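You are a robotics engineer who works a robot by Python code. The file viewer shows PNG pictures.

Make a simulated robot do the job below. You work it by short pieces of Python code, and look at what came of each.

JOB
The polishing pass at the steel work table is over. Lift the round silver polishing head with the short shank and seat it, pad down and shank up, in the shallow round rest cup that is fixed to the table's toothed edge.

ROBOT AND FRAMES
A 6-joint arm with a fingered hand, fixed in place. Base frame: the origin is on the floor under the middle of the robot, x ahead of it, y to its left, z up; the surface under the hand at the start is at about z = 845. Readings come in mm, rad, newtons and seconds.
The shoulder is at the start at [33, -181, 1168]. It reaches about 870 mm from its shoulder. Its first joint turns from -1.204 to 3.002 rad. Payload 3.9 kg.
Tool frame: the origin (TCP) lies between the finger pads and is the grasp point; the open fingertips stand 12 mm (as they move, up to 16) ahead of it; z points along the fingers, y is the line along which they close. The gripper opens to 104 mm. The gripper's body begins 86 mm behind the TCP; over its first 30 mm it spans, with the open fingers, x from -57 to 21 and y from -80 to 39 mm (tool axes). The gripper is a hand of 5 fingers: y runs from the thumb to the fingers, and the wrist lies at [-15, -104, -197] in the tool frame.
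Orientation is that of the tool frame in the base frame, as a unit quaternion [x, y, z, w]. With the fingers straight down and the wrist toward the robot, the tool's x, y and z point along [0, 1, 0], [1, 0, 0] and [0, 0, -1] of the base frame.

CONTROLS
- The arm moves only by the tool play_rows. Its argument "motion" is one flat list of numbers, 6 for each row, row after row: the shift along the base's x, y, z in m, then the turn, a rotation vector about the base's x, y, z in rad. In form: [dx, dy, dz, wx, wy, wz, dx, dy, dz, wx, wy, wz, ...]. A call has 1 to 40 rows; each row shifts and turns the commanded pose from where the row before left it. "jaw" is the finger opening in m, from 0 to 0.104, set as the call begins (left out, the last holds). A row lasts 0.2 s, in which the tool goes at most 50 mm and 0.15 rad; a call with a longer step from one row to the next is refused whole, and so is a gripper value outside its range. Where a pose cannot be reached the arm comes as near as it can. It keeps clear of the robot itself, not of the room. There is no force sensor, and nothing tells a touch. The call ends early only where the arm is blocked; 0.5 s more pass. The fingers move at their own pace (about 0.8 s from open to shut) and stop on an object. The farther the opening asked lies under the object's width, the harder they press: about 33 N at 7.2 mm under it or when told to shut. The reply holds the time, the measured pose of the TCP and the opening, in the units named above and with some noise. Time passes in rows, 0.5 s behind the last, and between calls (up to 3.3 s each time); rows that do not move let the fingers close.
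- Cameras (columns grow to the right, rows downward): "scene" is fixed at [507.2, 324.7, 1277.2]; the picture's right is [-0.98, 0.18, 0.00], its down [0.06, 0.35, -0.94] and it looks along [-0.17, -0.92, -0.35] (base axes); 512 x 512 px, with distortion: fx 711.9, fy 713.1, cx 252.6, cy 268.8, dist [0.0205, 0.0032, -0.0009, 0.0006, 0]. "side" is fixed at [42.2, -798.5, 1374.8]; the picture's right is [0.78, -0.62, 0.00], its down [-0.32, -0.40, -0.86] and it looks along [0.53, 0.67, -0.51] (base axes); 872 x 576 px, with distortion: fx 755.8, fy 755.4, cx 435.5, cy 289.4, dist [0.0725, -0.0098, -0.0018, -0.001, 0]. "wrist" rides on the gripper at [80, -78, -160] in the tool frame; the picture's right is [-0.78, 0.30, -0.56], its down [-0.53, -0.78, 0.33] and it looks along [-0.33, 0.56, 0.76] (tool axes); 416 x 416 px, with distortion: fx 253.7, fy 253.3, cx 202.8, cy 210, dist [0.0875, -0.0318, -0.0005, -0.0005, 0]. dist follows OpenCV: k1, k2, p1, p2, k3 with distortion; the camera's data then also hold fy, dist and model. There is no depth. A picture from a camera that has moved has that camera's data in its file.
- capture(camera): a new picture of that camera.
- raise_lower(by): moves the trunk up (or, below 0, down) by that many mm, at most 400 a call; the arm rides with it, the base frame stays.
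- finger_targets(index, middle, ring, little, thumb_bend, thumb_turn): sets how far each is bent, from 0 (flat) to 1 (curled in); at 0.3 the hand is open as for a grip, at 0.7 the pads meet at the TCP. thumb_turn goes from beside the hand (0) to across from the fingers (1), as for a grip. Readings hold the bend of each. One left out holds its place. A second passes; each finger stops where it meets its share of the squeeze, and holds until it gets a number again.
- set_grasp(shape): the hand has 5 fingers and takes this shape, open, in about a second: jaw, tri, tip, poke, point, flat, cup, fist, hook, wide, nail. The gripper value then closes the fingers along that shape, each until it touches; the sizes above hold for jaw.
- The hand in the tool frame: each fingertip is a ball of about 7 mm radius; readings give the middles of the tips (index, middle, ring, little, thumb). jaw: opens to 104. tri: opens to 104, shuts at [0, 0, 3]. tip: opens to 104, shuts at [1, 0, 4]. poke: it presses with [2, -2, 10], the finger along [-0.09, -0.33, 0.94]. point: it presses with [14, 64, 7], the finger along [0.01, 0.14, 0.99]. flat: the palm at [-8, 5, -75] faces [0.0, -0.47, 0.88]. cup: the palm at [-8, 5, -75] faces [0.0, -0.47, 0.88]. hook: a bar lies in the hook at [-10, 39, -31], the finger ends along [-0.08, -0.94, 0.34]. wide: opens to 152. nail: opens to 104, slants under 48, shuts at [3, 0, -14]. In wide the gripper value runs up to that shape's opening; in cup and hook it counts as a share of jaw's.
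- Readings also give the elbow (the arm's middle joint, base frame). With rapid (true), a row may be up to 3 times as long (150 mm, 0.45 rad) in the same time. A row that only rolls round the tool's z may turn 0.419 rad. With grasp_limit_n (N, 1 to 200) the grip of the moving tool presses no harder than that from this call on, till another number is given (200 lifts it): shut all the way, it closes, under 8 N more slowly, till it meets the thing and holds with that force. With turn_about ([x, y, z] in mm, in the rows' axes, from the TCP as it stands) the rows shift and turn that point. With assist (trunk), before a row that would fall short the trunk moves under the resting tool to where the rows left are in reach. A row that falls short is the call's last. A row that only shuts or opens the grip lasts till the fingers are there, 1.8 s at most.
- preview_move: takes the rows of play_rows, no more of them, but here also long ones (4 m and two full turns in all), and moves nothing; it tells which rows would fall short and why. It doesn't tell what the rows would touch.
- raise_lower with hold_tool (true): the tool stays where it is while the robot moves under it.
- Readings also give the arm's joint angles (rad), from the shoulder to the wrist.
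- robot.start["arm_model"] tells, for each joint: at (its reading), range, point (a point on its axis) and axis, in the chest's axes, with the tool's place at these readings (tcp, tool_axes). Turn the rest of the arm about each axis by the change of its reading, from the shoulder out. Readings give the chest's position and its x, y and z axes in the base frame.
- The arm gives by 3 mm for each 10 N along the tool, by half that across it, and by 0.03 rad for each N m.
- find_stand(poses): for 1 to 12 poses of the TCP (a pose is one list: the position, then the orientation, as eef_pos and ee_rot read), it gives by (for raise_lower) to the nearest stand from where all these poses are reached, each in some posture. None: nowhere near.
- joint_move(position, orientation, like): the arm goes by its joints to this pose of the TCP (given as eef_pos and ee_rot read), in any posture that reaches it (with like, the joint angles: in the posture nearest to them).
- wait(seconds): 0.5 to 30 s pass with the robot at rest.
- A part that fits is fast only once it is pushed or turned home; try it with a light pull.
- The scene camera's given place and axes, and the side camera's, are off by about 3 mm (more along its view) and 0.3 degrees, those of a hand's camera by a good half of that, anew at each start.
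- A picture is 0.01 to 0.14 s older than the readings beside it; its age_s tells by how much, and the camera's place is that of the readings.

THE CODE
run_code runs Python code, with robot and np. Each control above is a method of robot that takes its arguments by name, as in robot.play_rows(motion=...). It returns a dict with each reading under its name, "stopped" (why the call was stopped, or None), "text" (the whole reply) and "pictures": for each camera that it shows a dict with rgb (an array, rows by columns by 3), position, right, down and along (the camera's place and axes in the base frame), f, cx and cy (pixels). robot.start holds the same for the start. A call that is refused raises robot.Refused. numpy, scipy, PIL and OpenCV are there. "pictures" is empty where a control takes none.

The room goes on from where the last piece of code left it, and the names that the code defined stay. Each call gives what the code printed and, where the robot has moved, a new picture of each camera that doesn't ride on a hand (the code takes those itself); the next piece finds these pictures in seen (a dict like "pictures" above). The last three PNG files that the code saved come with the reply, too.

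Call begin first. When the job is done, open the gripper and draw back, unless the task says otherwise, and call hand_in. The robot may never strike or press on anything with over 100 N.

Request:
begin()

```text
The code runs in /workdir/runs/start0.
clock: 0.0
eef_pos: [493.1, -359.9, 1102.5]
ee_rot: [0.707, 0.707, 0.0, -0.001]
grip_width: 103.4
shape: jaw
bend: [0.3, 0.3, 0.3, 0.3, 0.3, 0.97]
fingertips: [[6.0, 57.6, 3.0], [-10.9, 59.8, 3.9], [-27.6, 59.0, 0.3], [-43.4, 57.0, -19.2], [-0.7, -58.7, 1.8]]
joint angles: [-0.023, 2.354, 0.0, 2.1, 1.754, -0.553, 0.752]
elbow: [89.4, -417.2, 1396.5]
trunk travel left (down, up): [-275.0, 182.0]
chest position: [-5.6, -4.3, 1170.5]
chest axes: [[0.996, 0.0001, -0.0891], [0.0002, 1.0, 0.0034], [0.0891, -0.0034, 0.996]]
at 0 s; pictures: scene, side
```

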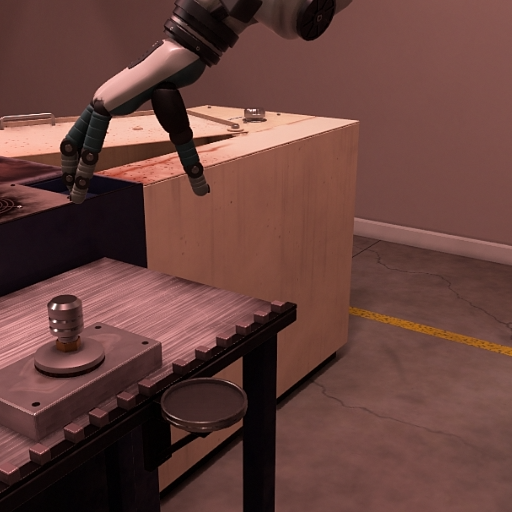

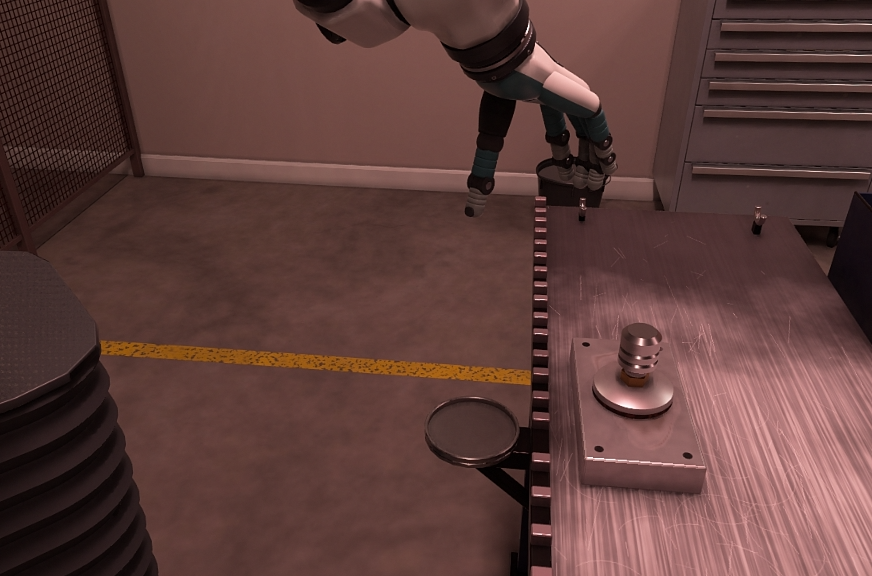

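```python
import cv2, json
from PIL import Image
print({k:(v if k not in('pictures',) else None) for k,v in robot.start.items()})
for n,p in robot.start['pictures'].items():
    print(n,{k:v for k,v in p.items() if k!='rgb'})
w=robot.capture(camera='wrist')
pw=w['pictures']['wrist']
print({k:v for k,v in pw.items() if k!='rgb'})
def save(rgb,name,box=None,s=1):
    im=Image.fromarray(np.asarray(rgb).astype(np.uint8))
    if box: im=im.crop(box)
    im=im.resize((int(im.width*s),int(im.height*s)),Image.LANCZOS)
    im.save(name)
save(pw['rgb'],'w.png',s=2)
save(robot.start['pictures']['scene']['rgb'],'sc.png',(0,270,300,470),4)
save(robot.start['pictures']['side']['rgb'],'si.png',(410,300,730,520),4)
```

```text
{'stopped': None, 'text': 'clock: 0.0\neef_pos: [493.1, -359.9, 1102.5]\nee_rot: [0.707, 0.707, 0.0, -0.001]\ngrip_width: 103.4\nshape: jaw\nbend: [0.3, 0.3, 0.3, 0.3, 0.3, 0.97]\nfingertips: [[6.0, 57.6, 3.0], [-10.9, 59.8, 3.9], [-27.6, 59.0, 0.3], [-43.4, 57.0, -19.2], [-0.7, -58.7, 1.8]]\njoint angles: [-0.023, 2.354, 0.0, 2.1, 1.754, -0.553, 0.752]\nelbow: [89.4, -417.2, 1396.5]\ntrunk travel left (down, up): [-275.0, 182.0]\nchest position: [-5.6, -4.3, 1170.5]\nchest axes: [[0.996, 0.0001, -0.0891], [0.0002, 1.0, 0.0034], [0.0891, -0.0034, 0.996]]', 'clock': 0.0, 'eef_pos': [493.1, -359.9, 1102.5], 'ee_rot': [0.707, 0.707, 0.0, -0.001], 'grip_width': 103.4, 'shape': 'jaw', 'bend': [0.3, 0.3, 0.3, 0.3, 0.3, 0.97], 'fingertips': [[6.0, 57.6, 3.0], [-10.9, 59.8, 3.9], [-27.6, 59.0, 0.3], [-43.4, 57.0, -19.2], [-0.7, -58.7, 1.8]], 'joint angles': [-0.023, 2.354, 0.0, 2.1, 1.754, -0.553, 0.752], 'elbow': [89.4, -417.2, 1396.5], 'trunk travel left (down, up)': [-275.0, 182.0], 'chest position': [-5.6, -4.3, 1170.5], 'chest axes': [[0.996, 0.0001, -0.0891], [0.0002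, 1.0, 0.0034], [0.0891, -0.0034, 0.996]], 'pictures': None, 'arm_model': {'at': [-0.02286, 2.35462, 0.0, 2.09981, 1.75353, -0.55257, 0.75189], 'range': [[-1.15192, 2.96706], [-0.40143, 2.56563], [0.0, 0.0], [0.03491, 2.51327], [-2.86234, 2.86234], [-2.00713, 2.00713], [-3.00197, 3.00197]], 'point': [[38.7, -107.6, 1.4], [38.7, -177.3, 1.6], [40.2, -247.4, 71.9], [73.6, -410.9, 235.3], [172.0, -394.6, 216.8], [379.6, -366.2, 167.7], [416.5, -366.5, 127.0]], 'axis': [[-0.0003, -1.0, 0.0034], [-0.9998, 0.0004, 0.0218], [0.0, 0.0, 0.0], [0.0157, 0.7084, 0.7057], [0.8554, 0.3559, -0.3763], [0.5063, -0.7281, 0.4622], [0.6706, -0.0046, -0.7418]], 'slides': [False, False, False, False, False, False, False], 'tcp': [501.2, -352.3, -19.5], 'tool_axes': [[0.0006, 1.0, -0.0057], [0.996, -0.0001, 0.0891], [0.0891, -0.0057, -0.996]]}}
scene {'position': array([ 507.2,  324.7, 1277.2]), 'right': array([-0.9838,  0.1795,  0.    ]), 'down': array([ 0.0634,  0.3474, -0.9356]), 'along': array([-0.168 , -0.9204, -0.3532]), 'f': 711.9, 'cx': 252.6, 'cy': 268.8, 'fy': 713.1, 'dist': array([ 0.0205,  0.0032, -0.0009,  0.0006,  0.    ]), 'model': 'radial', 'age_s': 0.069}
wrist {'position': array([ 415.8, -280.8, 1263.2]), 'right': array([ 0.2948, -0.7768,  0.5564]), 'down': array([-0.7778, -0.5333, -0.3326]), 'along': array([ 0.5552, -0.3347, -0.7614]), 'f': 253.7, 'cx': 202.8, 'cy': 210.0, 'fy': 253.3, 'dist': array([ 0.0875, -0.0318, -0.0005, -0.0005,  0.    ]), 'model': 'radial', 'age_s': 0.023}
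side {'position': array([  42.2, -798.5, 1374.8]), 'right': array([ 0.784 , -0.6208,  0.    ]), 'down': array([-0.3195, -0.4035, -0.8574]), 'along': array([ 0.5323,  0.6722, -0.5147]), 'f': 755.8, 'cx': 435.5, 'cy': 289.4, 'fy': 755.4, 'dist': array([ 0.0725, -0.0098, -0.0018, -0.001 ,  0.    ]), 'model': 'radial', 'age_s': 0.048}
{'position': array([ 415.8, -280.8, 1263.2]), 'right': array([ 0.2948, -0.7768,  0.5564]), 'down': array([-0.7778, -0.5333, -0.3326]), 'along': array([ 0.5552, -0.3347, -0.7614]), 'f': 253.7, 'cx': 202.8, 'cy': 210.0, 'fy': 253.3, 'dist': array([ 0.0875, -0.0318, -0.0005, -0.0005,  0.    ]), 'model': 'radial', 'age_s': 0.023}
at 0 s; pictures: w.png, sc.png, si.png
```

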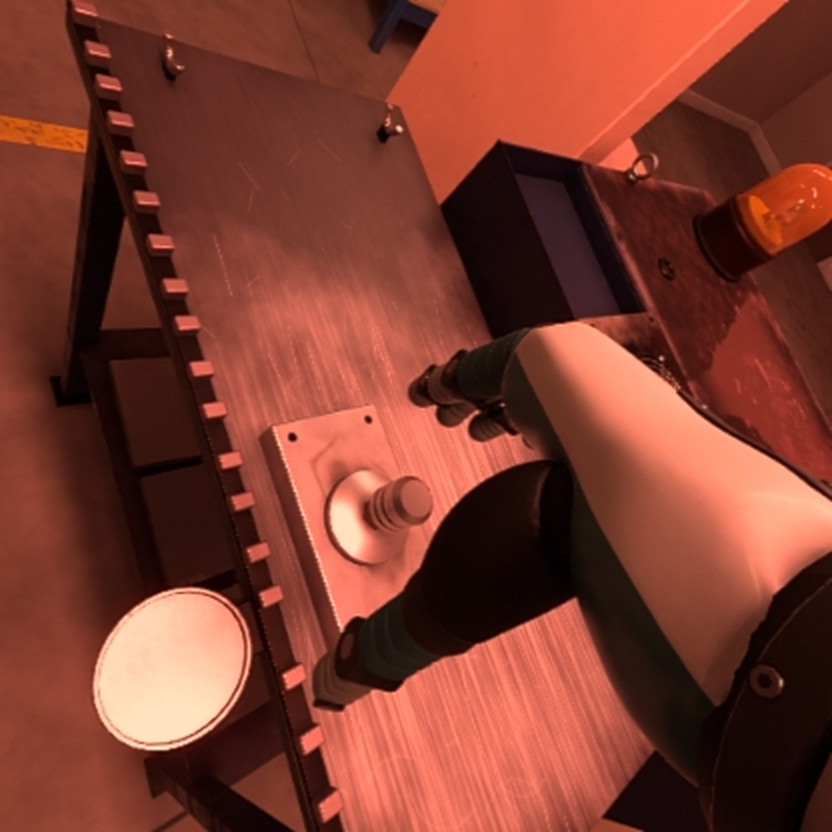

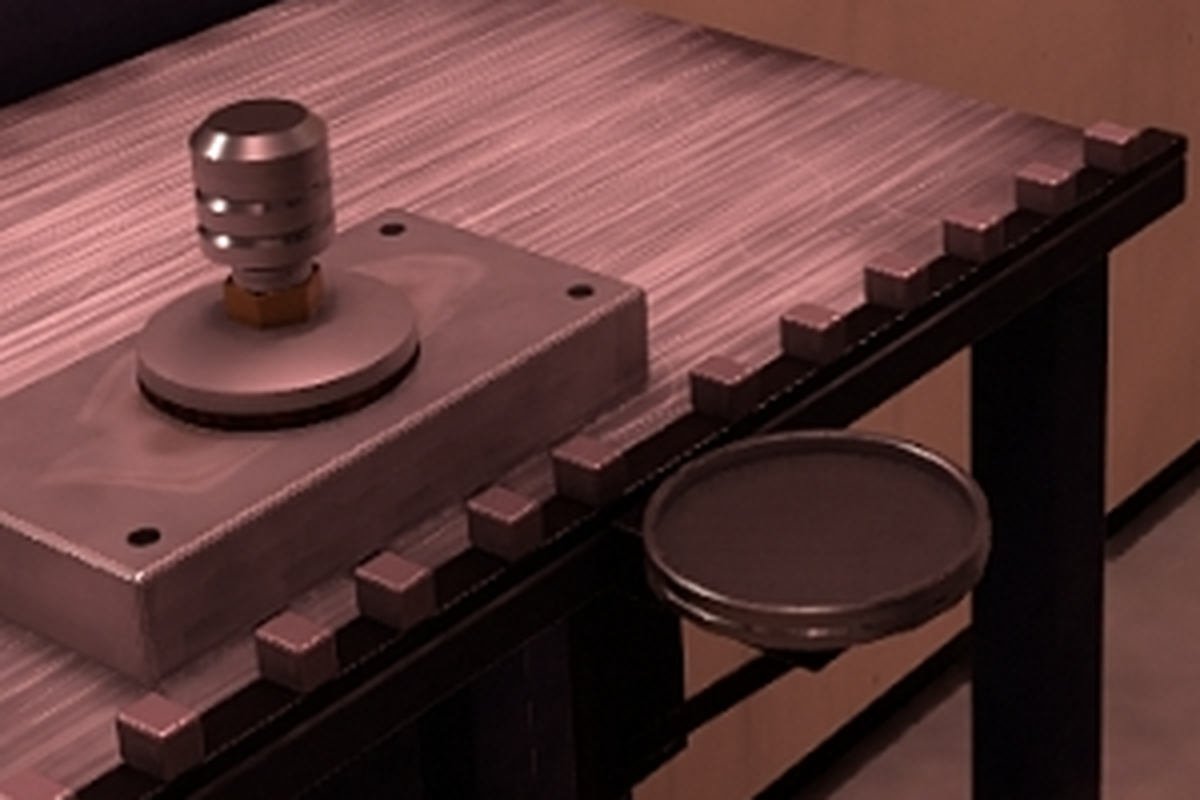

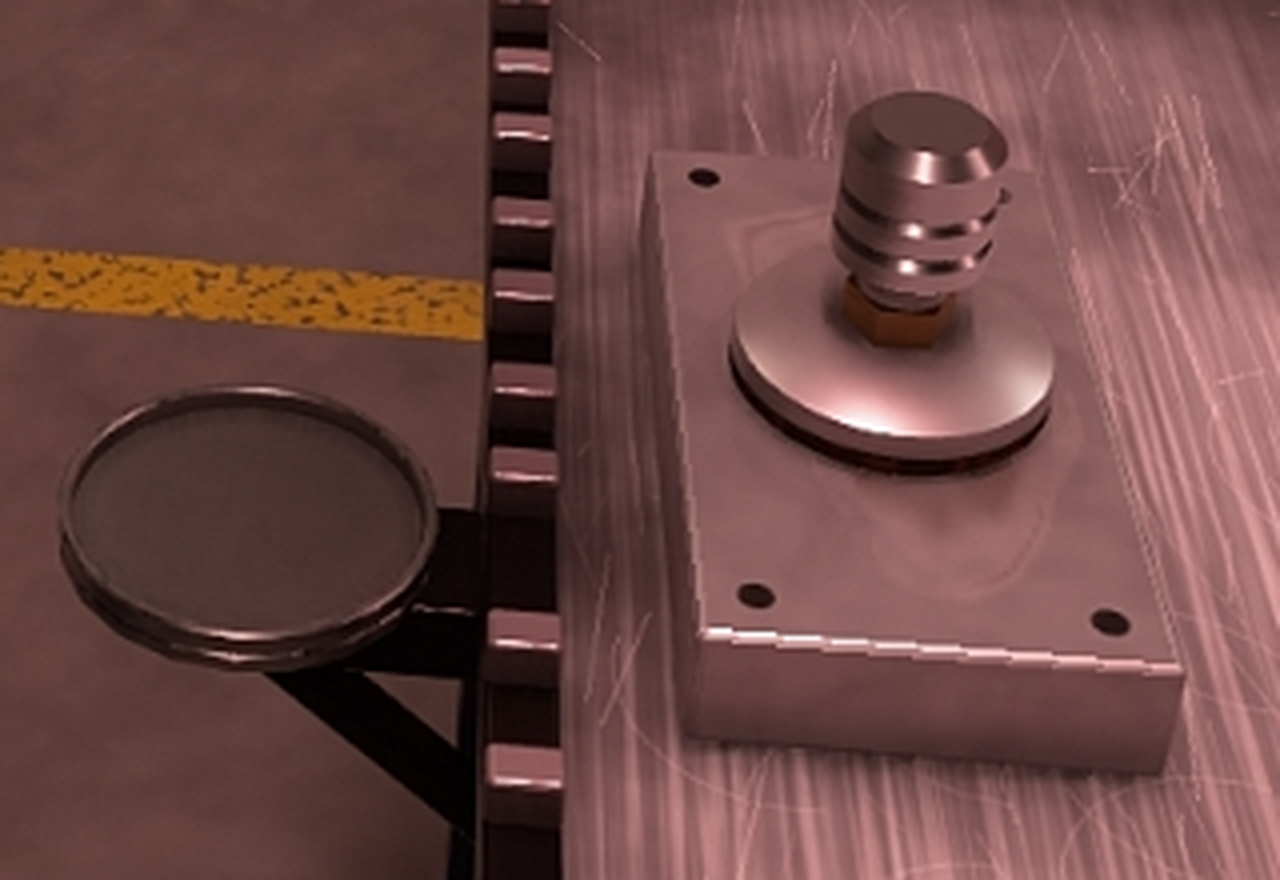

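```python
from scipy.spatial.transform import Rotation as Rot
from scipy.optimize import least_squares
P0=dict(robot.start['pictures']); P0['wrist']=pw
def camM(p):
    K=np.array([[p['f'],0,p['cx']],[0,p.get('fy',p['f']),p['cy']],[0,0,1.]])
    R=np.array([p['right'],p['down'],p['along']],float)
    U,_,Vt=np.linalg.svd(R);R=U@Vt
    return K,R,np.array(p['position'],float),np.array(p['dist'],float)
def ray(p,uv):
    K,R,c,d=camM(p)
    x=cv2.undistortPoints(np.array([[uv]],float),K,d)[0,0]
    v=R.T@np.array([x[0],x[1],1]);return c,v/np.linalg.norm(v)
def proj(p,X):
    K,R,c,d=camM(p)
    X=np.atleast_2d(np.array(X,float))
    return cv2.projectPoints((X-c)@R.T,np.zeros(3),np.zeros(3),K,d)[0][:,0]
def tri(obs):
    A=np.zeros((3,3));b=np.zeros(3)
    for p,uv in obs:
        c,v=ray(p,uv);M=np.eye(3)-np.outer(v,v);A+=M;b+=M@c
    X=np.linalg.solve(A,b)
    return X,[np.round(proj(p,X)[0]-uv,1) for p,uv in obs]
def onz(p,uv,z):
    c,v=ray(p,uv);return c+v*(z-c[2])/v[2]
sc=lambda x,y:((x+.5)/4-.5,(y+.5)/4-.5+270)
si=lambda x,y:((x+.5)/4-.5+410,(y+.5)/4-.5+300)
wr=lambda x,y:((x+.5)/2-.5,(y+.5)/2-.5)
S,D,W=P0['scene'],P0['side'],P0['wrist']
print('top',tri([(S,sc(257,117)),(D,si(927,122)),(W,wr(414,500))]))
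print('cup',tri([(S,sc(818,521)),(D,si(249,511)),(W,wr(172,669))]))
print('h1',tri([(S,sc(144,537)),(D,si(704,177)),(W,wr(292,437))]))
print('h2',tri([(S,sc(580,291)),(D,si(756,595))]))
print('h3',tri([(S,sc(392,230)),(D,si(1111,621))]))
print('pad',tri([(S,sc(277,335)),(D,si(893,348))]))
```

```text
top (array([ 581.83458221, -442.34180661,  960.29252612]), [array([1.9, 0.7]), array([ 1.3, -0.5]), array([ 0. , -0.9])])
cup (array([ 434.88804154, -363.47145813,  861.00677593]), [array([1.4, 0.1]), array([ 1. , -0.2]), array([ 0.1, -0.7])])
h1 (array([ 612.9086997 , -354.65950582,  881.4441995 ]), [array([ 1.3, -0.4]), array([ 2. , -0.1]), array([-1.1, -0.4])])
h2 (array([ 494.99418767, -475.45853374,  881.3076153 ]), [array([1.3, 0.8]), array([ 1.6, -1.2])])
h3 (array([ 553.05446571, -530.98477952,  881.01073392]), [array([1.1, 0.8]), array([ 1.4, -1.2])])
pad (array([ 583.15664367, -442.55382117,  891.07910882]), [array([1.3, 1. ]), array([ 1.4, -1.2])])
at 0 s; pictures: none, as the robot has not moved
```

```python
def avg(cam,n=4):
    ps=[robot.capture(camera=cam)['pictures'][cam] for _ in range(n)]
    p=dict(ps[-1]);p['rgb']=np.mean([q['rgb'].astype(float) for q in ps],0)
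    for k in('position','right','down','along'): p[k]=np.mean([q[k] for q in ps],0)
    return p
S,D,W=avg('scene'),avg('side'),avg('wrist')
S0,D0,W0=S,D,W
def circ(c,r,n=90,ax=None):
    t=np.linspace(0,2*np.pi,n,endpoint=False)
    Q=np.c_[r*np.cos(t),r*np.sin(t),0*t]
    if ax is not None:
        ax=np.array(ax,float);ax/=np.linalg.norm(ax)
        Q=Rot.align_vectors([ax],[[0,0,1]])[0].apply(Q)
    return np.array(c)+Q
def view(p,box,s,name=None,pts=(),gam=0.7,grid=0):
    a=np.clip(np.asarray(p['rgb'],float),0,255)
    a=(255*(a/255)**gam).astype(np.uint8)
    im=np.array(Image.fromarray(a).crop(box).resize(((box[2]-box[0])*s,(box[3]-box[1])*s),Image.BICUBIC))
    cols=[(0,255,0),(0,255,255),(255,255,0),(80,120,255),(255,0,255),(255,255,255)]
    for i,X in enumerate(pts):
        for u in proj(p,X):
            q=((u-np.array(box[:2])+.5)*s-.5)
            if np.all(np.abs(q)<5000): cv2.circle(im,(int(round(q[0])),int(round(q[1]))),1,cols[i%6],-1)
    if name: Image.fromarray(im).save(name)
    return im
view(S,(20,280,130,390),9,'a.png')
view(D,(580,310,690,430),9,'b.png')
a=view(S,(150,365,260,445),9);b=view(D,(418,390,528,475),9)
Image.fromarray(np.vstack([a,b])).save('c.png')
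```

```text
at 0 s; pictures: a.png, b.png, c.png
```

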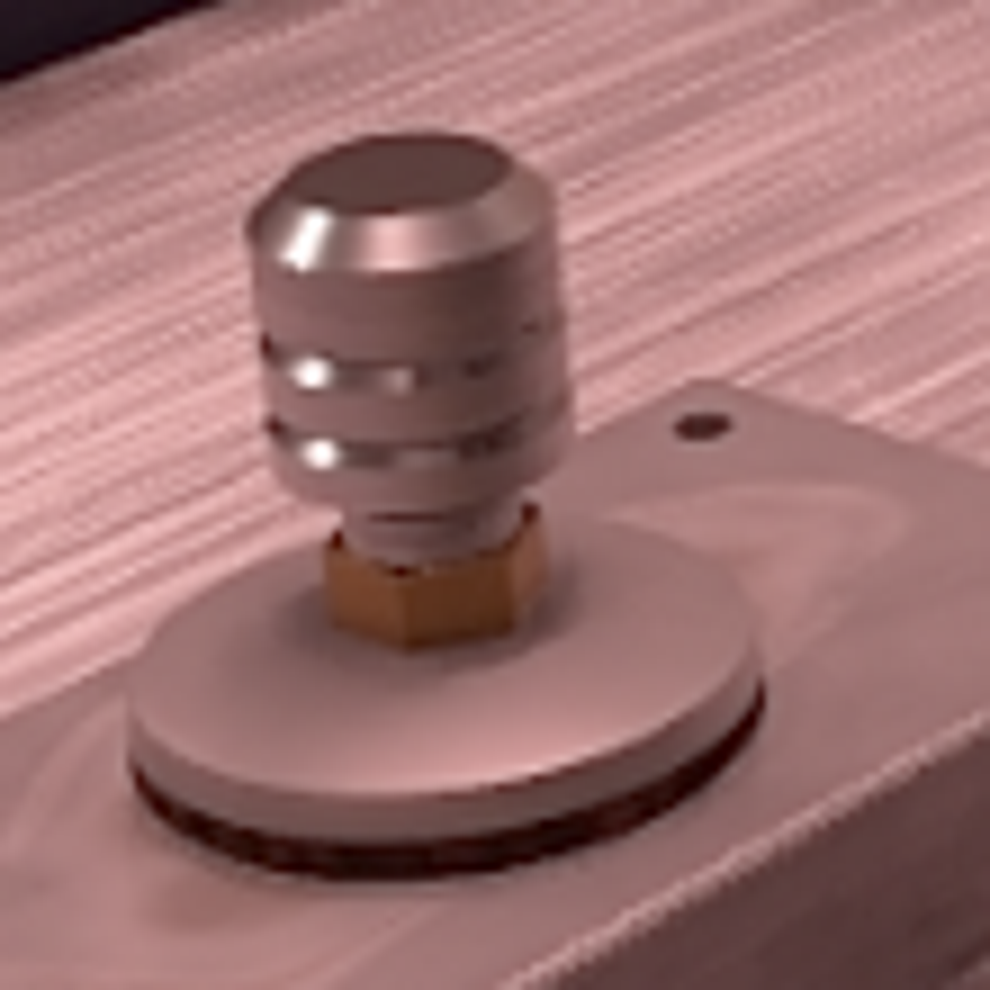

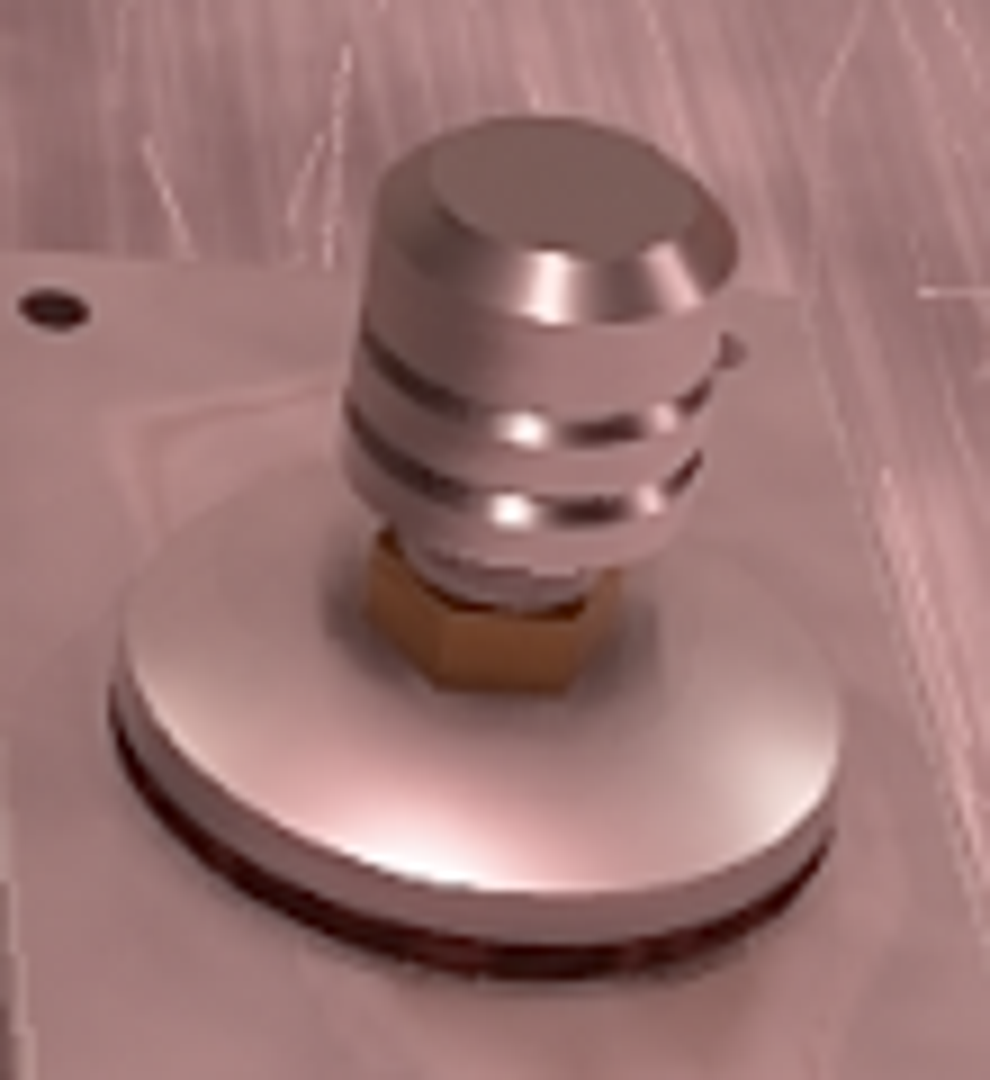

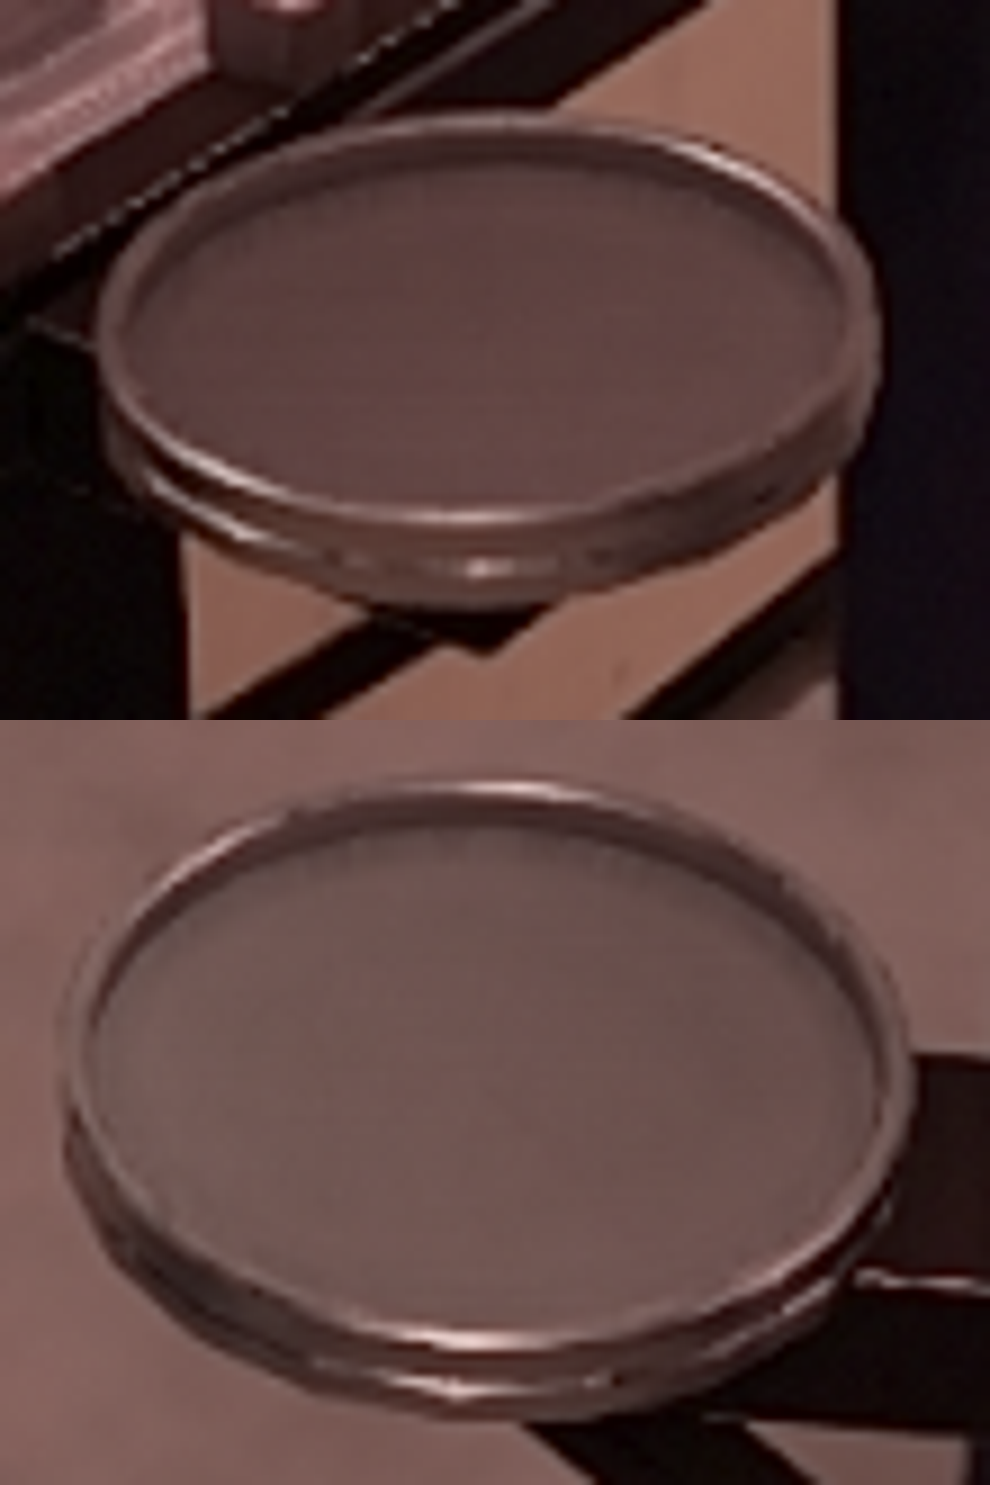

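```python
def un(box,s,pts,oy=0): return [((x+.5)/s-.5+box[0],(y-oy+.5)/s-.5+box[1]) for x,y in pts]
A=lambda pts:un((20,280),9,pts);B=lambda pts:un((580,310),9,pts)
CA=lambda pts:un((150,365),9,pts);CB=lambda pts:un((418,390),9,pts,720)
def fitc(obs,x0,fix={}):
    names=['x','y','z','r'];free=[i for i,n in enumerate(names) if n not in fix]
    def full(v):
        x=np.array(x0,float);x[free]=v
        for n,val in fix.items(): x[names.index(n)]=val
        return x
    def res(v):
        x=full(v);o=[]
        for p,pts in obs:
            C=proj(p,circ(x[:3],x[3],720))
            for u in pts:
                d=np.linalg.norm(C-u,axis=1);i=d.argmin();t=C[(i+1)%720]-C[i-1];t/=np.linalg.norm(t)
                e=u-C[i];o.append(t[0]*e[1]-t[1]*e[0])
        return o
    r=least_squares(res,np.array(x0,float)[free],diff_step=None,x_scale=1)
    return full(r.x).round(2),np.sqrt(np.mean(r.fun**2)).round(2)
top_s=A([(283,183),(320,150),(410,131),(480,140),(512,162),(480,195),(400,212),(320,207)])
top_d=B([(431,165),(465,127),(540,117),(630,133),(695,195),(665,238),(580,250),(490,228)])
ch_s=A([(247,225),(300,264),(390,272),(480,255),(540,222)])
ch_d=B([(378,215),(420,277),(520,318),(600,325),(690,305),(740,240)])
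pad_s=A([(127,708),(160,755),(240,785),(370,796),(520,778),(650,735),(735,683),(757,635),(700,555),(620,522),(230,580),(155,640)])
pad_d=B([(122,640),(160,730),(250,810),(380,868),(540,893),(680,880),(790,820),(843,725)])
bot_s=A([(135,787),(200,845),(290,872),(390,880),(520,865),(640,822),(730,762),(765,700)])
bot_d=B([(110,720),(160,820),(260,902),(400,960),(540,978),(680,962),(780,910),(830,845)])
rim_s=CA([(110,350),(160,245),(300,160),(490,123),(690,153),(820,230),(866,325),(820,405),(680,480),(480,517),(330,503),(200,457)])
rim_d=CB([(75,1060),(150,893),(300,815),(500,788),(700,838),(850,950),(902,1085),(850,1220),(720,1305),(500,1339),(300,1295),(130,1180)])
fl_s=CA([(130,340),(200,260),(330,195),(500,168),(680,195),(800,262)])
fl_d=CB([(100,1020),(180,922),(310,852),(490,826),(680,868),(810,958),(868,1045)])
for nm,a,b,x0 in[('top',top_s,top_d,[582,-442,960,14]),('ch',ch_s,ch_d,[582,-442,955,20]),('pad',pad_s,pad_d,[582,-442,891,40]),('bot',bot_s,bot_d,[582,-442,881,40]),('rim',rim_s,rim_d,[435,-363,861,45]),('floor',fl_s,fl_d,[435,-363,855,43])]:
    print(nm,fitc([(S,a),(D,b)],x0))
    z=fitc([(S,a),(D,b)],x0)[0][2]
    print('   S',fitc([(S,a)],x0,{'z':z}),'D',fitc([(D,b)],x0,{'z':z}))
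view(W,(35,280,140,390),9,'a.png',[circ([435,-363.5,861],45)])
view(W,(145,200,240,300),9,'b.png',[circ([582,-442.4,960],14),circ([582,-442.4,891],40)])
```

```text
top (array([ 582.29, -442.43,  960.62,   13.69]), np.float64(0.93))
   S (array([ 584.14, -444.53,  960.62,   13.72]), np.float64(0.22)) D (array([ 580.7 , -442.46,  960.62,   13.52]), np.float64(0.25))
ch (array([ 581.26, -442.46,  956.27,   19.93]), np.float64(1.0))
   S (array([ 584.06, -442.03,  956.27,   18.58]), np.float64(0.1)) D (array([ 579.21, -443.41,  956.27,   19.03]), np.float64(0.26))
pad (array([ 582.64, -441.51,  894.28,   39.84]), np.float64(0.98))
   S (array([ 584.11, -442.6 ,  894.28,   39.39]), np.float64(0.39)) D (array([ 580.43, -441.89,  894.28,   39.36]), np.float64(0.24))
bot (array([ 582.6 , -442.33,  883.07,   40.13]), np.float64(1.0))
   S (array([ 584.4 , -443.45,  883.07,   39.76]), np.float64(0.2)) D (array([ 580.79, -442.36,  883.07,   39.94]), np.float64(0.14))
rim (array([ 435.4 , -362.87,  862.04,   46.05]), np.float64(0.83))
   S (array([ 436.66, -363.62,  862.04,   46.03]), np.float64(0.4)) D (array([ 434.39, -362.65,  862.04,   46.08]), np.float64(0.52))
floor (array([ 435.44, -361.97,  856.6 ,   44.6 ]), np.float64(0.85))
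   S (array([ 437.25, -363.6 ,  856.6 ,   44.15]), np.float64(0.23)) D (array([ 434.57, -361.54,  856.6 ,   44.32]), np.float64(0.24))
at 0 s; pictures: a.png, b.png
```

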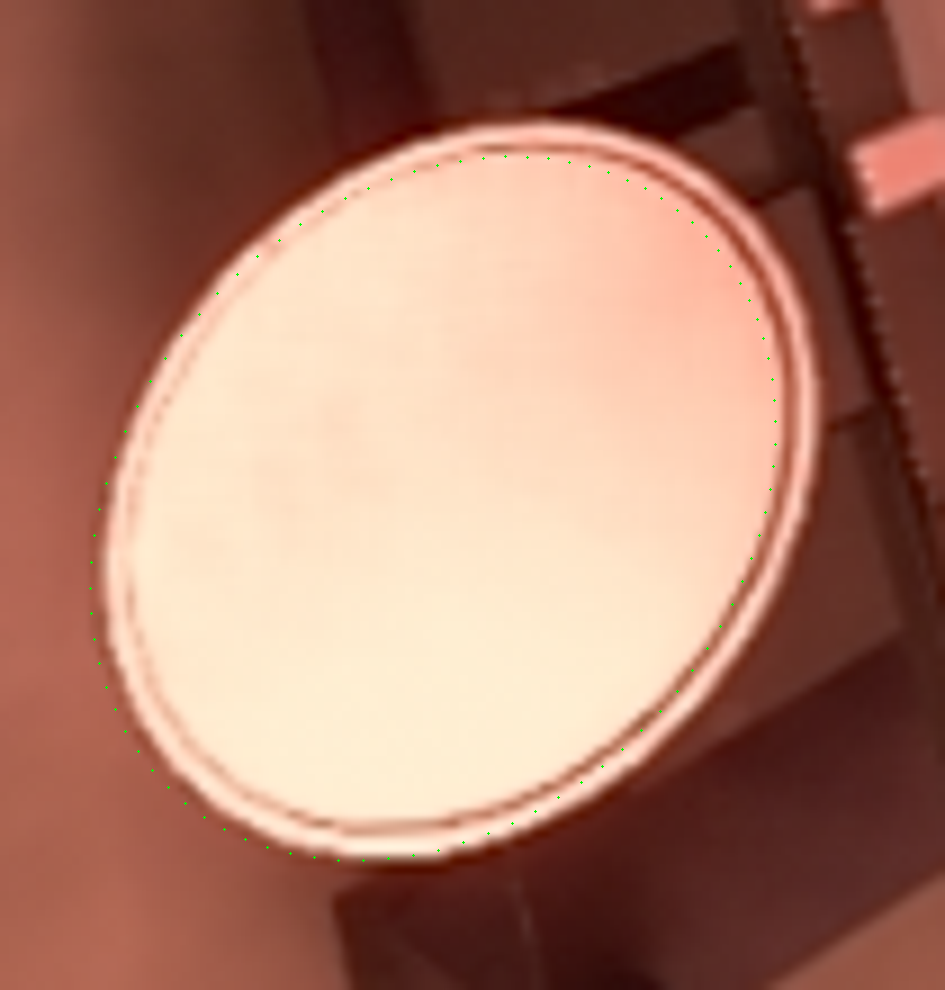

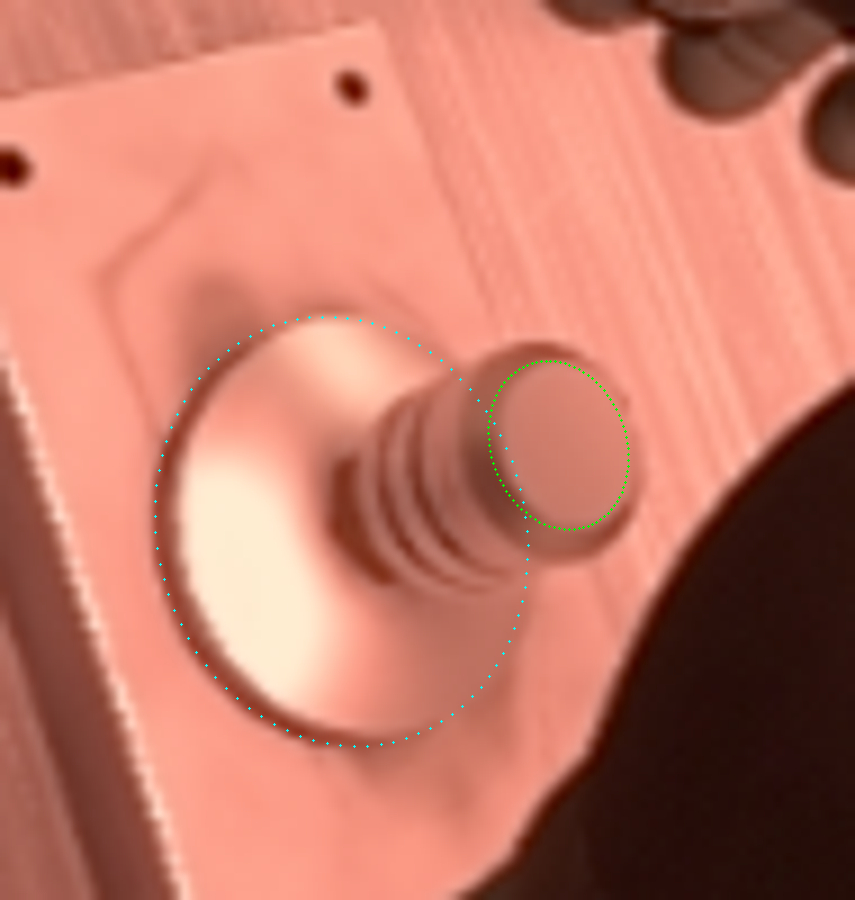

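```python
r=robot.set_grasp(shape='tri');print(r['text'])
for j in(0.07,0.05,0.038,0.030):
    r=robot.play_rows(motion=[0]*6*3,jaw=j);print(j,r['grip_width'],r['fingertips'],r['bend'])
W=avg('wrist',2);view(W,(0,0,416,416),2,'w.png')
print(r['text'])
```

```text
clock: 0.9
eef_pos: [493.3, -359.9, 1102.7]
ee_rot: [0.707, 0.707, 0.0, -0.001]
grip_width: 101.9
shape: tri
bend: [0.31, 0.3, 0.92, 0.92, 0.3, 0.97]
fingertips: [[7.5, 57.8, 2.6], [-8.8, 58.3, 3.5], [-25.0, -8.2, -49.3], [-36.0, -9.5, -54.6], [-0.7, -58.7, 1.8]]
joint angles: [-0.024, 2.356, 0.0, 2.098, 1.759, -0.552, 0.747]
elbow: [90.8, -414.6, 1397.9]
trunk travel left (down, up): [-275.0, 182.0]
chest position: [-5.7, -4.3, 1170.5]
chest axes: [[0.996, 0.0003, -0.0891], [0.0, 1.0, 0.0034], [0.0891, -0.0034, 0.996]]
0.07 69.7 [[9.3, 42.0, 4.4], [-7.8, 41.8, 3.8], [-24.9, -7.9, -54.9], [-36.0, -7.5, -62.3], [0.5, -43.5, 3.5]] [0.43, 0.43, 0.95, 0.96, 0.43, 0.99]
0.05 49.6 [[8.9, 31.8, 4.2], [-8.0, 31.6, 3.8], [-25.3, -7.0, -55.5], [-36.0, -7.5, -62.3], [0.0, -33.0, 3.4]] [0.51, 0.51, 0.95, 0.96, 0.51, 1.0]
0.038 38.2 [[9.6, 26.5, 3.7], [-8.0, 25.5, 4.0], [-25.3, -7.0, -55.5], [-36.0, -7.5, -62.3], [-0.4, -26.7, 2.8]] [0.55, 0.56, 0.95, 0.96, 0.55, 1.0]
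0.03 27.8 [[9.0, 21.6, 4.2], [-9.1, 22.2, 4.8], [-25.8, -7.4, -54.8], [-36.0, -7.5, -62.3], [-0.6, -21.9, 2.1]] [0.58, 0.59, 0.95, 0.96, 0.6, 1.0]
clock: 6.5
eef_pos: [492.8, -359.4, 1103.3]
ee_rot: [0.707, 0.707, 0.0, -0.001]
grip_width: 27.8
shape: tri
bend: [0.58, 0.59, 0.95, 0.96, 0.6, 1.0]
fingertips: [[9.0, 21.6, 4.2], [-9.1, 22.2, 4.8], [-25.8, -7.4, -54.8], [-36.0, -7.5, -62.3], [-0.6, -21.9, 2.1]]
joint angles: [-0.019, 2.361, 0.0, 2.101, 1.765, -0.552, 0.749]
elbow: [91.2, -412.0, 1398.7]
joints allow a turn about the tool's z of: [0.524, 0.0]
trunk travel left (down, up): [-275.0, 182.0]
chest position: [-5.7, -4.3, 1170.5]
chest axes: [[0.996, 0.0003, -0.0891], [0.0, 1.0, 0.0034], [0.0891, -0.0034, 0.996]]
at 7 s; pictures: scene, side, w.png
```

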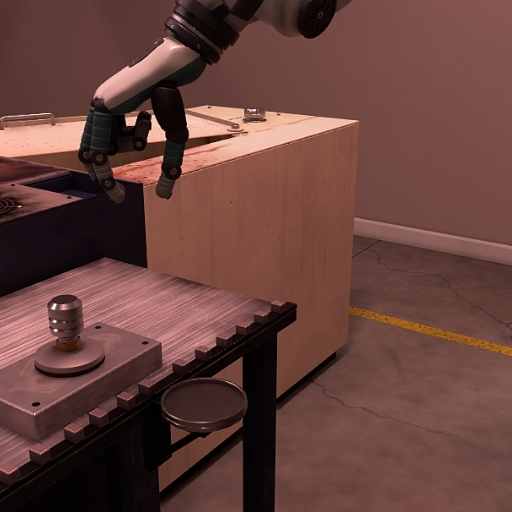

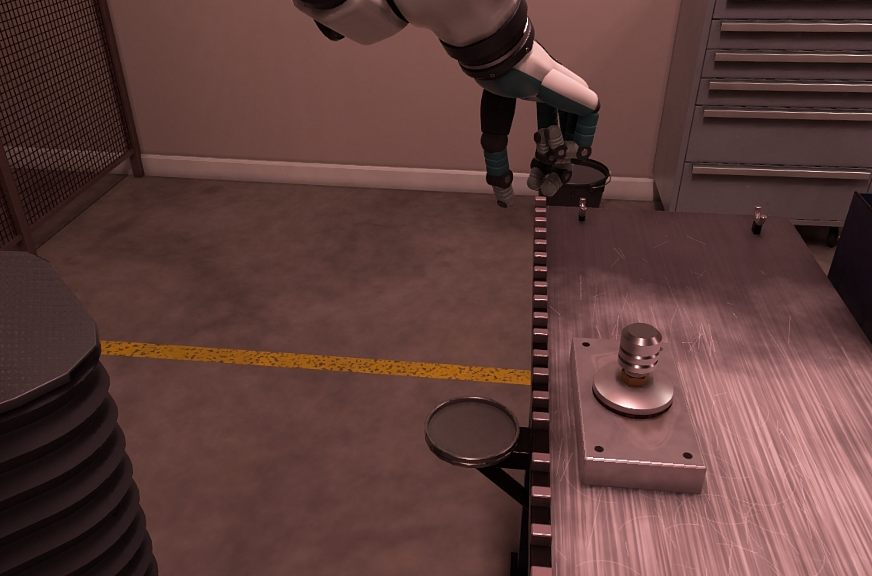

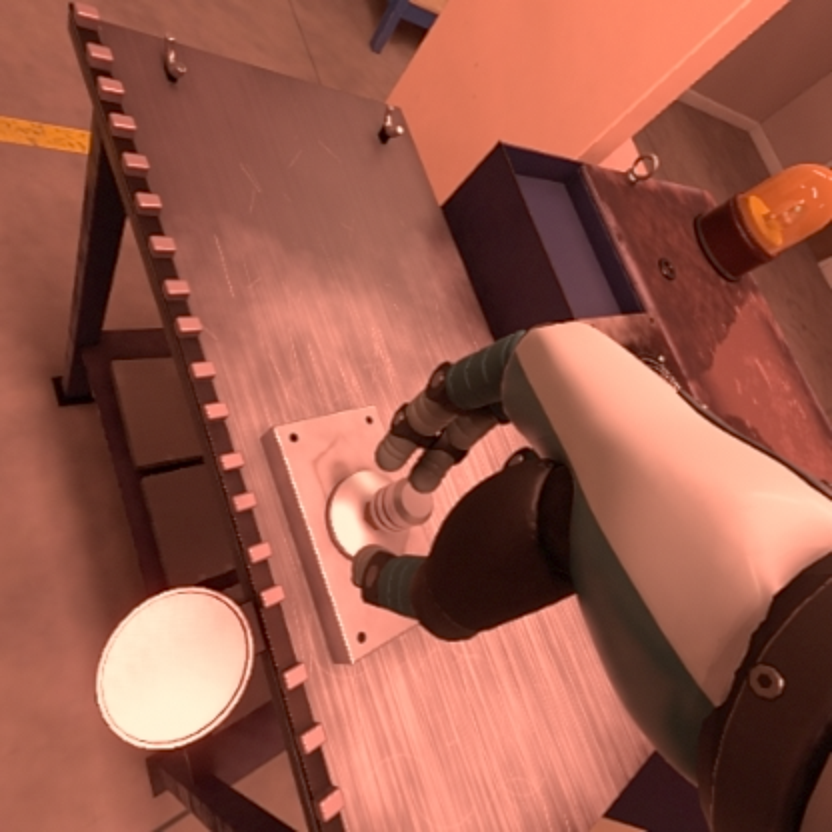

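```python
cur=np.array(r['eef_pos'])
wp=[cur,[582.3,-442.5,1010],[582.3,-442.5,938],[582.3,-442.5,990],[435.4,-363,990],[435.4,-363,908]]
m=[]
for a,b in zip(wp[:-1],wp[1:]): m+=list((np.array(b)-a)/1000)+[0,0,0]
print(robot.preview_move(motion=m)['text'])
```

```text
would fall short: row 4, 5 (row 4: the arm can't take that pose from this posture; short by 23.0 mm and 0.0 rad; another posture of the arm reaches the last pose; with assist the robot looks for a place from which the rows are in reach)
fingertips at the last pose, as now bent (base frame): [[457.0, -353.0, 905.0], [457.0, -371.0, 905.0], [428.0, -387.0, 964.0], [427.0, -398.0, 971.0], [413.0, -362.0, 906.0]]
at 7 s; pictures: scene, side
```

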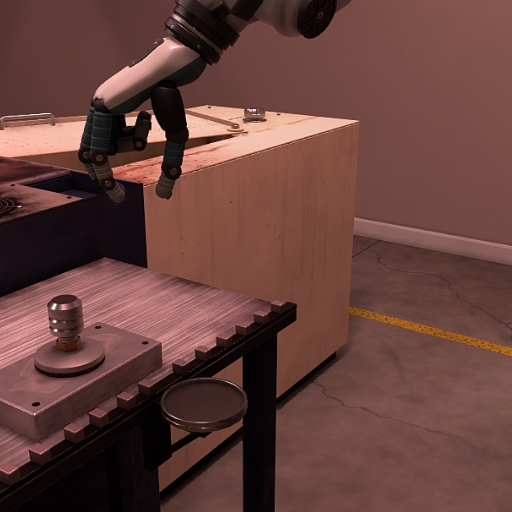

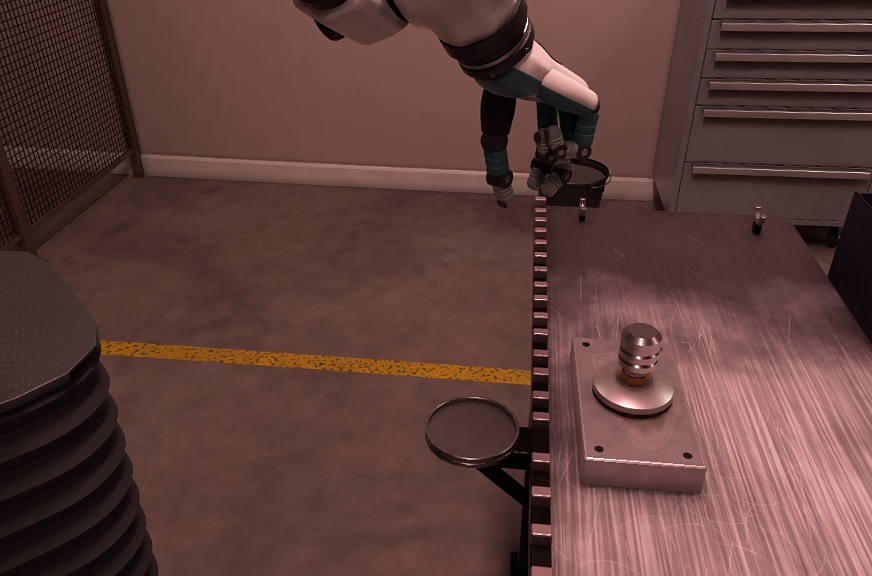

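```python
am=robot.start['arm_model']
pts_=np.array(am['point']);ax_=np.array(am['axis']);q0=np.array(am['at']);rg=np.array(am['range'])
T0=np.array(am['tool_axes']).T
def fk(q):
    R=np.eye(3);t=np.zeros(3);J=[]
    for i in range(7):
        J.append(R@pts_[i]+t)
        if i==2: continue
        Ri=Rot.from_rotvec(ax_[i]/np.linalg.norm(ax_[i])*(q[i]-q0[i])).as_matrix()
        t=R@(pts_[i]-Ri@pts_[i])+t;R=R@Ri
    return R@np.array(am['tcp'])+t,R@T0,J
Cp=np.array(r['chest position']);Ca=np.array(r['chest axes']).T
Rdown=np.array([[0,1,0],[1,0,0],[0,0,-1.]]).T
def Ry(yaw): return Rot.from_rotvec([0,0,yaw]).as_matrix()@Rdown
idx=[0,1,3,4,5,6]
def ik(pos,R,qi,dz=0):
    pc=Ca.T@(np.array(pos)-Cp-[0,0,dz]);Rc=Ca.T@R
    def res(v):
        q=qi.copy();q[idx]=v;p,Rr,_=fk(q)
        return np.r_[p-pc,200*Rot.from_matrix(Rr@Rc.T).as_rotvec()]
    s=least_squares(res,qi[idx]);q=qi.copy();q[idx]=s.x
    return q,np.linalg.norm(s.fun)
print(rg.round(2).tolist())
for dz in(0,-80,80):
  for yaw in(-0.6,-0.3,0,0.3,0.6):
    q=q0.copy();out=[]
    for p in wp[1:]:
        q,e=ik(p,Ry(yaw),q,dz);mg=np.minimum(q-rg[:,0],rg[:,1]-q)[idx]
        out.append((idx[mg.argmin()],round(mg.min(),2),round(e)))
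    print(dz,yaw,[(a,float(b),c) for a,b,c in out],q.round(2))
for yaw in(-0.6,-0.3,0.3,0.6):
    mm=list(m);mm[5]=yaw
    print(yaw,robot.preview_move(motion=mm)['text'].split('\n')[0])
```

```text
[[-1.15, 2.97], [-0.4, 2.57], [0.0, 0.0], [0.03, 2.51], [-2.86, 2.86], [-2.01, 2.01], [-3.0, 3.0]]
0 -0.6 [(1, 0.07, 0), (1, 0.12, 0), (1, 0.09, 0), (3, 0.11, 0), (3, 0.17, 0)] [-0.48  1.97  0.    2.34  0.63 -1.05  1.99]
0 -0.3 [(1, 0.13, 0), (1, 0.2, 0), (1, 0.16, 0), (3, 0.13, 0), (3, 0.19, 0)] [-0.35  1.69  0.    2.32  0.63 -0.99  1.47]
0 0 [(1, 0.04, 0), (1, 0.02, 0), (1, 0.04, 0), (3, 0.2, 9), (3, 0.23, 3)] [-0.12  1.35  0.    2.29  0.82 -1.09  0.81]
0 0.3 [(4, -0.33, 0), (4, -0.52, 0), (4, -0.37, 0), (3, 0.29, 13), (3, 0.31, 9)] [-0.1   1.44  0.    2.21  1.11 -0.92  0.42]
0 0.6 [(4, -0.53, 0), (4, -0.66, 0), (4, -0.56, 0), (3, 0.39, 8), (3, 0.4, 4)] [-0.1   1.55  0.    2.12  1.51 -0.79 -0.07]
-80 -0.6 [(1, -0.03, 0), (1, 0.06, 0), (1, -0.0, 0), (3, 0.14, 0), (3, 0.11, 0)] [-0.17  1.96  0.    2.4   0.92 -1.15  1.78]
-80 -0.3 [(1, 0.01, 0), (1, 0.12, 0), (1, 0.04, 0), (3, 0.15, 0), (3, 0.13, 0)] [ 0.01  1.59  0.    2.38  0.92 -1.25  1.23]
-80 0 [(1, -0.01, 0), (1, 0.03, 0), (1, 0.01, 0), (3, 0.21, 1), (3, 0.2, 9)] [ 0.16  1.4   0.    2.32  1.06 -1.3   0.77]
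-80 0.3 [(4, -0.24, 0), (4, -0.32, 0), (4, -0.25, 0), (3, 0.31, 4), (3, 0.29, 14)] [ 0.16  1.5   0.    2.22  1.34 -1.12  0.39]
-80 0.6 [(4, -0.46, 0), (4, -0.52, 0), (4, -0.47, 0), (3, 0.42, 0), (3, 0.39, 8)] [ 0.14  1.6   0.    2.12  1.68 -0.98 -0.07]
80 -0.6 [(1, 0.12, 0), (1, 0.12, 0), (1, 0.13, 0), (3, 0.17, 0), (3, 0.31, 0)] [-0.8   2.12  0.    2.2   0.36 -0.91  2.33]
80 -0.3 [(1, 0.21, 0), (1, 0.22, 0), (1, 0.22, 0), (3, 0.19, 0), (3, 0.35, 0)] [-0.75  1.93  0.    2.17  0.25 -0.74  1.96]
80 0 [(1, 0.12, 1), (1, 0.05, 0), (1, 0.09, 0), (3, 0.23, 4), (3, 0.34, 0)] [-0.07  0.89  0.    2.18  0.61 -1.22  0.49]
80 0.3 [(1, 0.24, 27), (0, 0.16, 0), (0, 0.29, 0), (6, -0.07, 2), (6, 0.12, 0)] [-0.66  1.91  0.    1.76 -1.19  0.14  2.89]
80 0.6 [(0, 0.24, 0), (0, 0.05, 0), (0, 0.19, 0), (6, 0.57, 0), (0, 0.44, 0)] [-0.71  1.86  0.    1.75 -0.43  0.23  1.83]
-0.6 every row is in reach
-0.3 every row is in reach
0.3 would fall short: row 1, 2, 3, 4, 5 (row 1: joint 4 at its end (1 is at the shoulder); short by 38.0 mm and 0.07 rad; the last pose is in reach with the trunk moved by 50.0 mm; with assist the robot looks for a place from which the rows are in reach)
0.6 would fall short: row 1, 2, 3, 4, 5 (row 1: joint 4 at its end (1 is at the shoulder); short by 68.0 mm and 0.279 rad; another posture of the arm reaches the last pose; with assist the robot looks for a place from which the rows are in reach)
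at 7 s; pictures: scene, side
```

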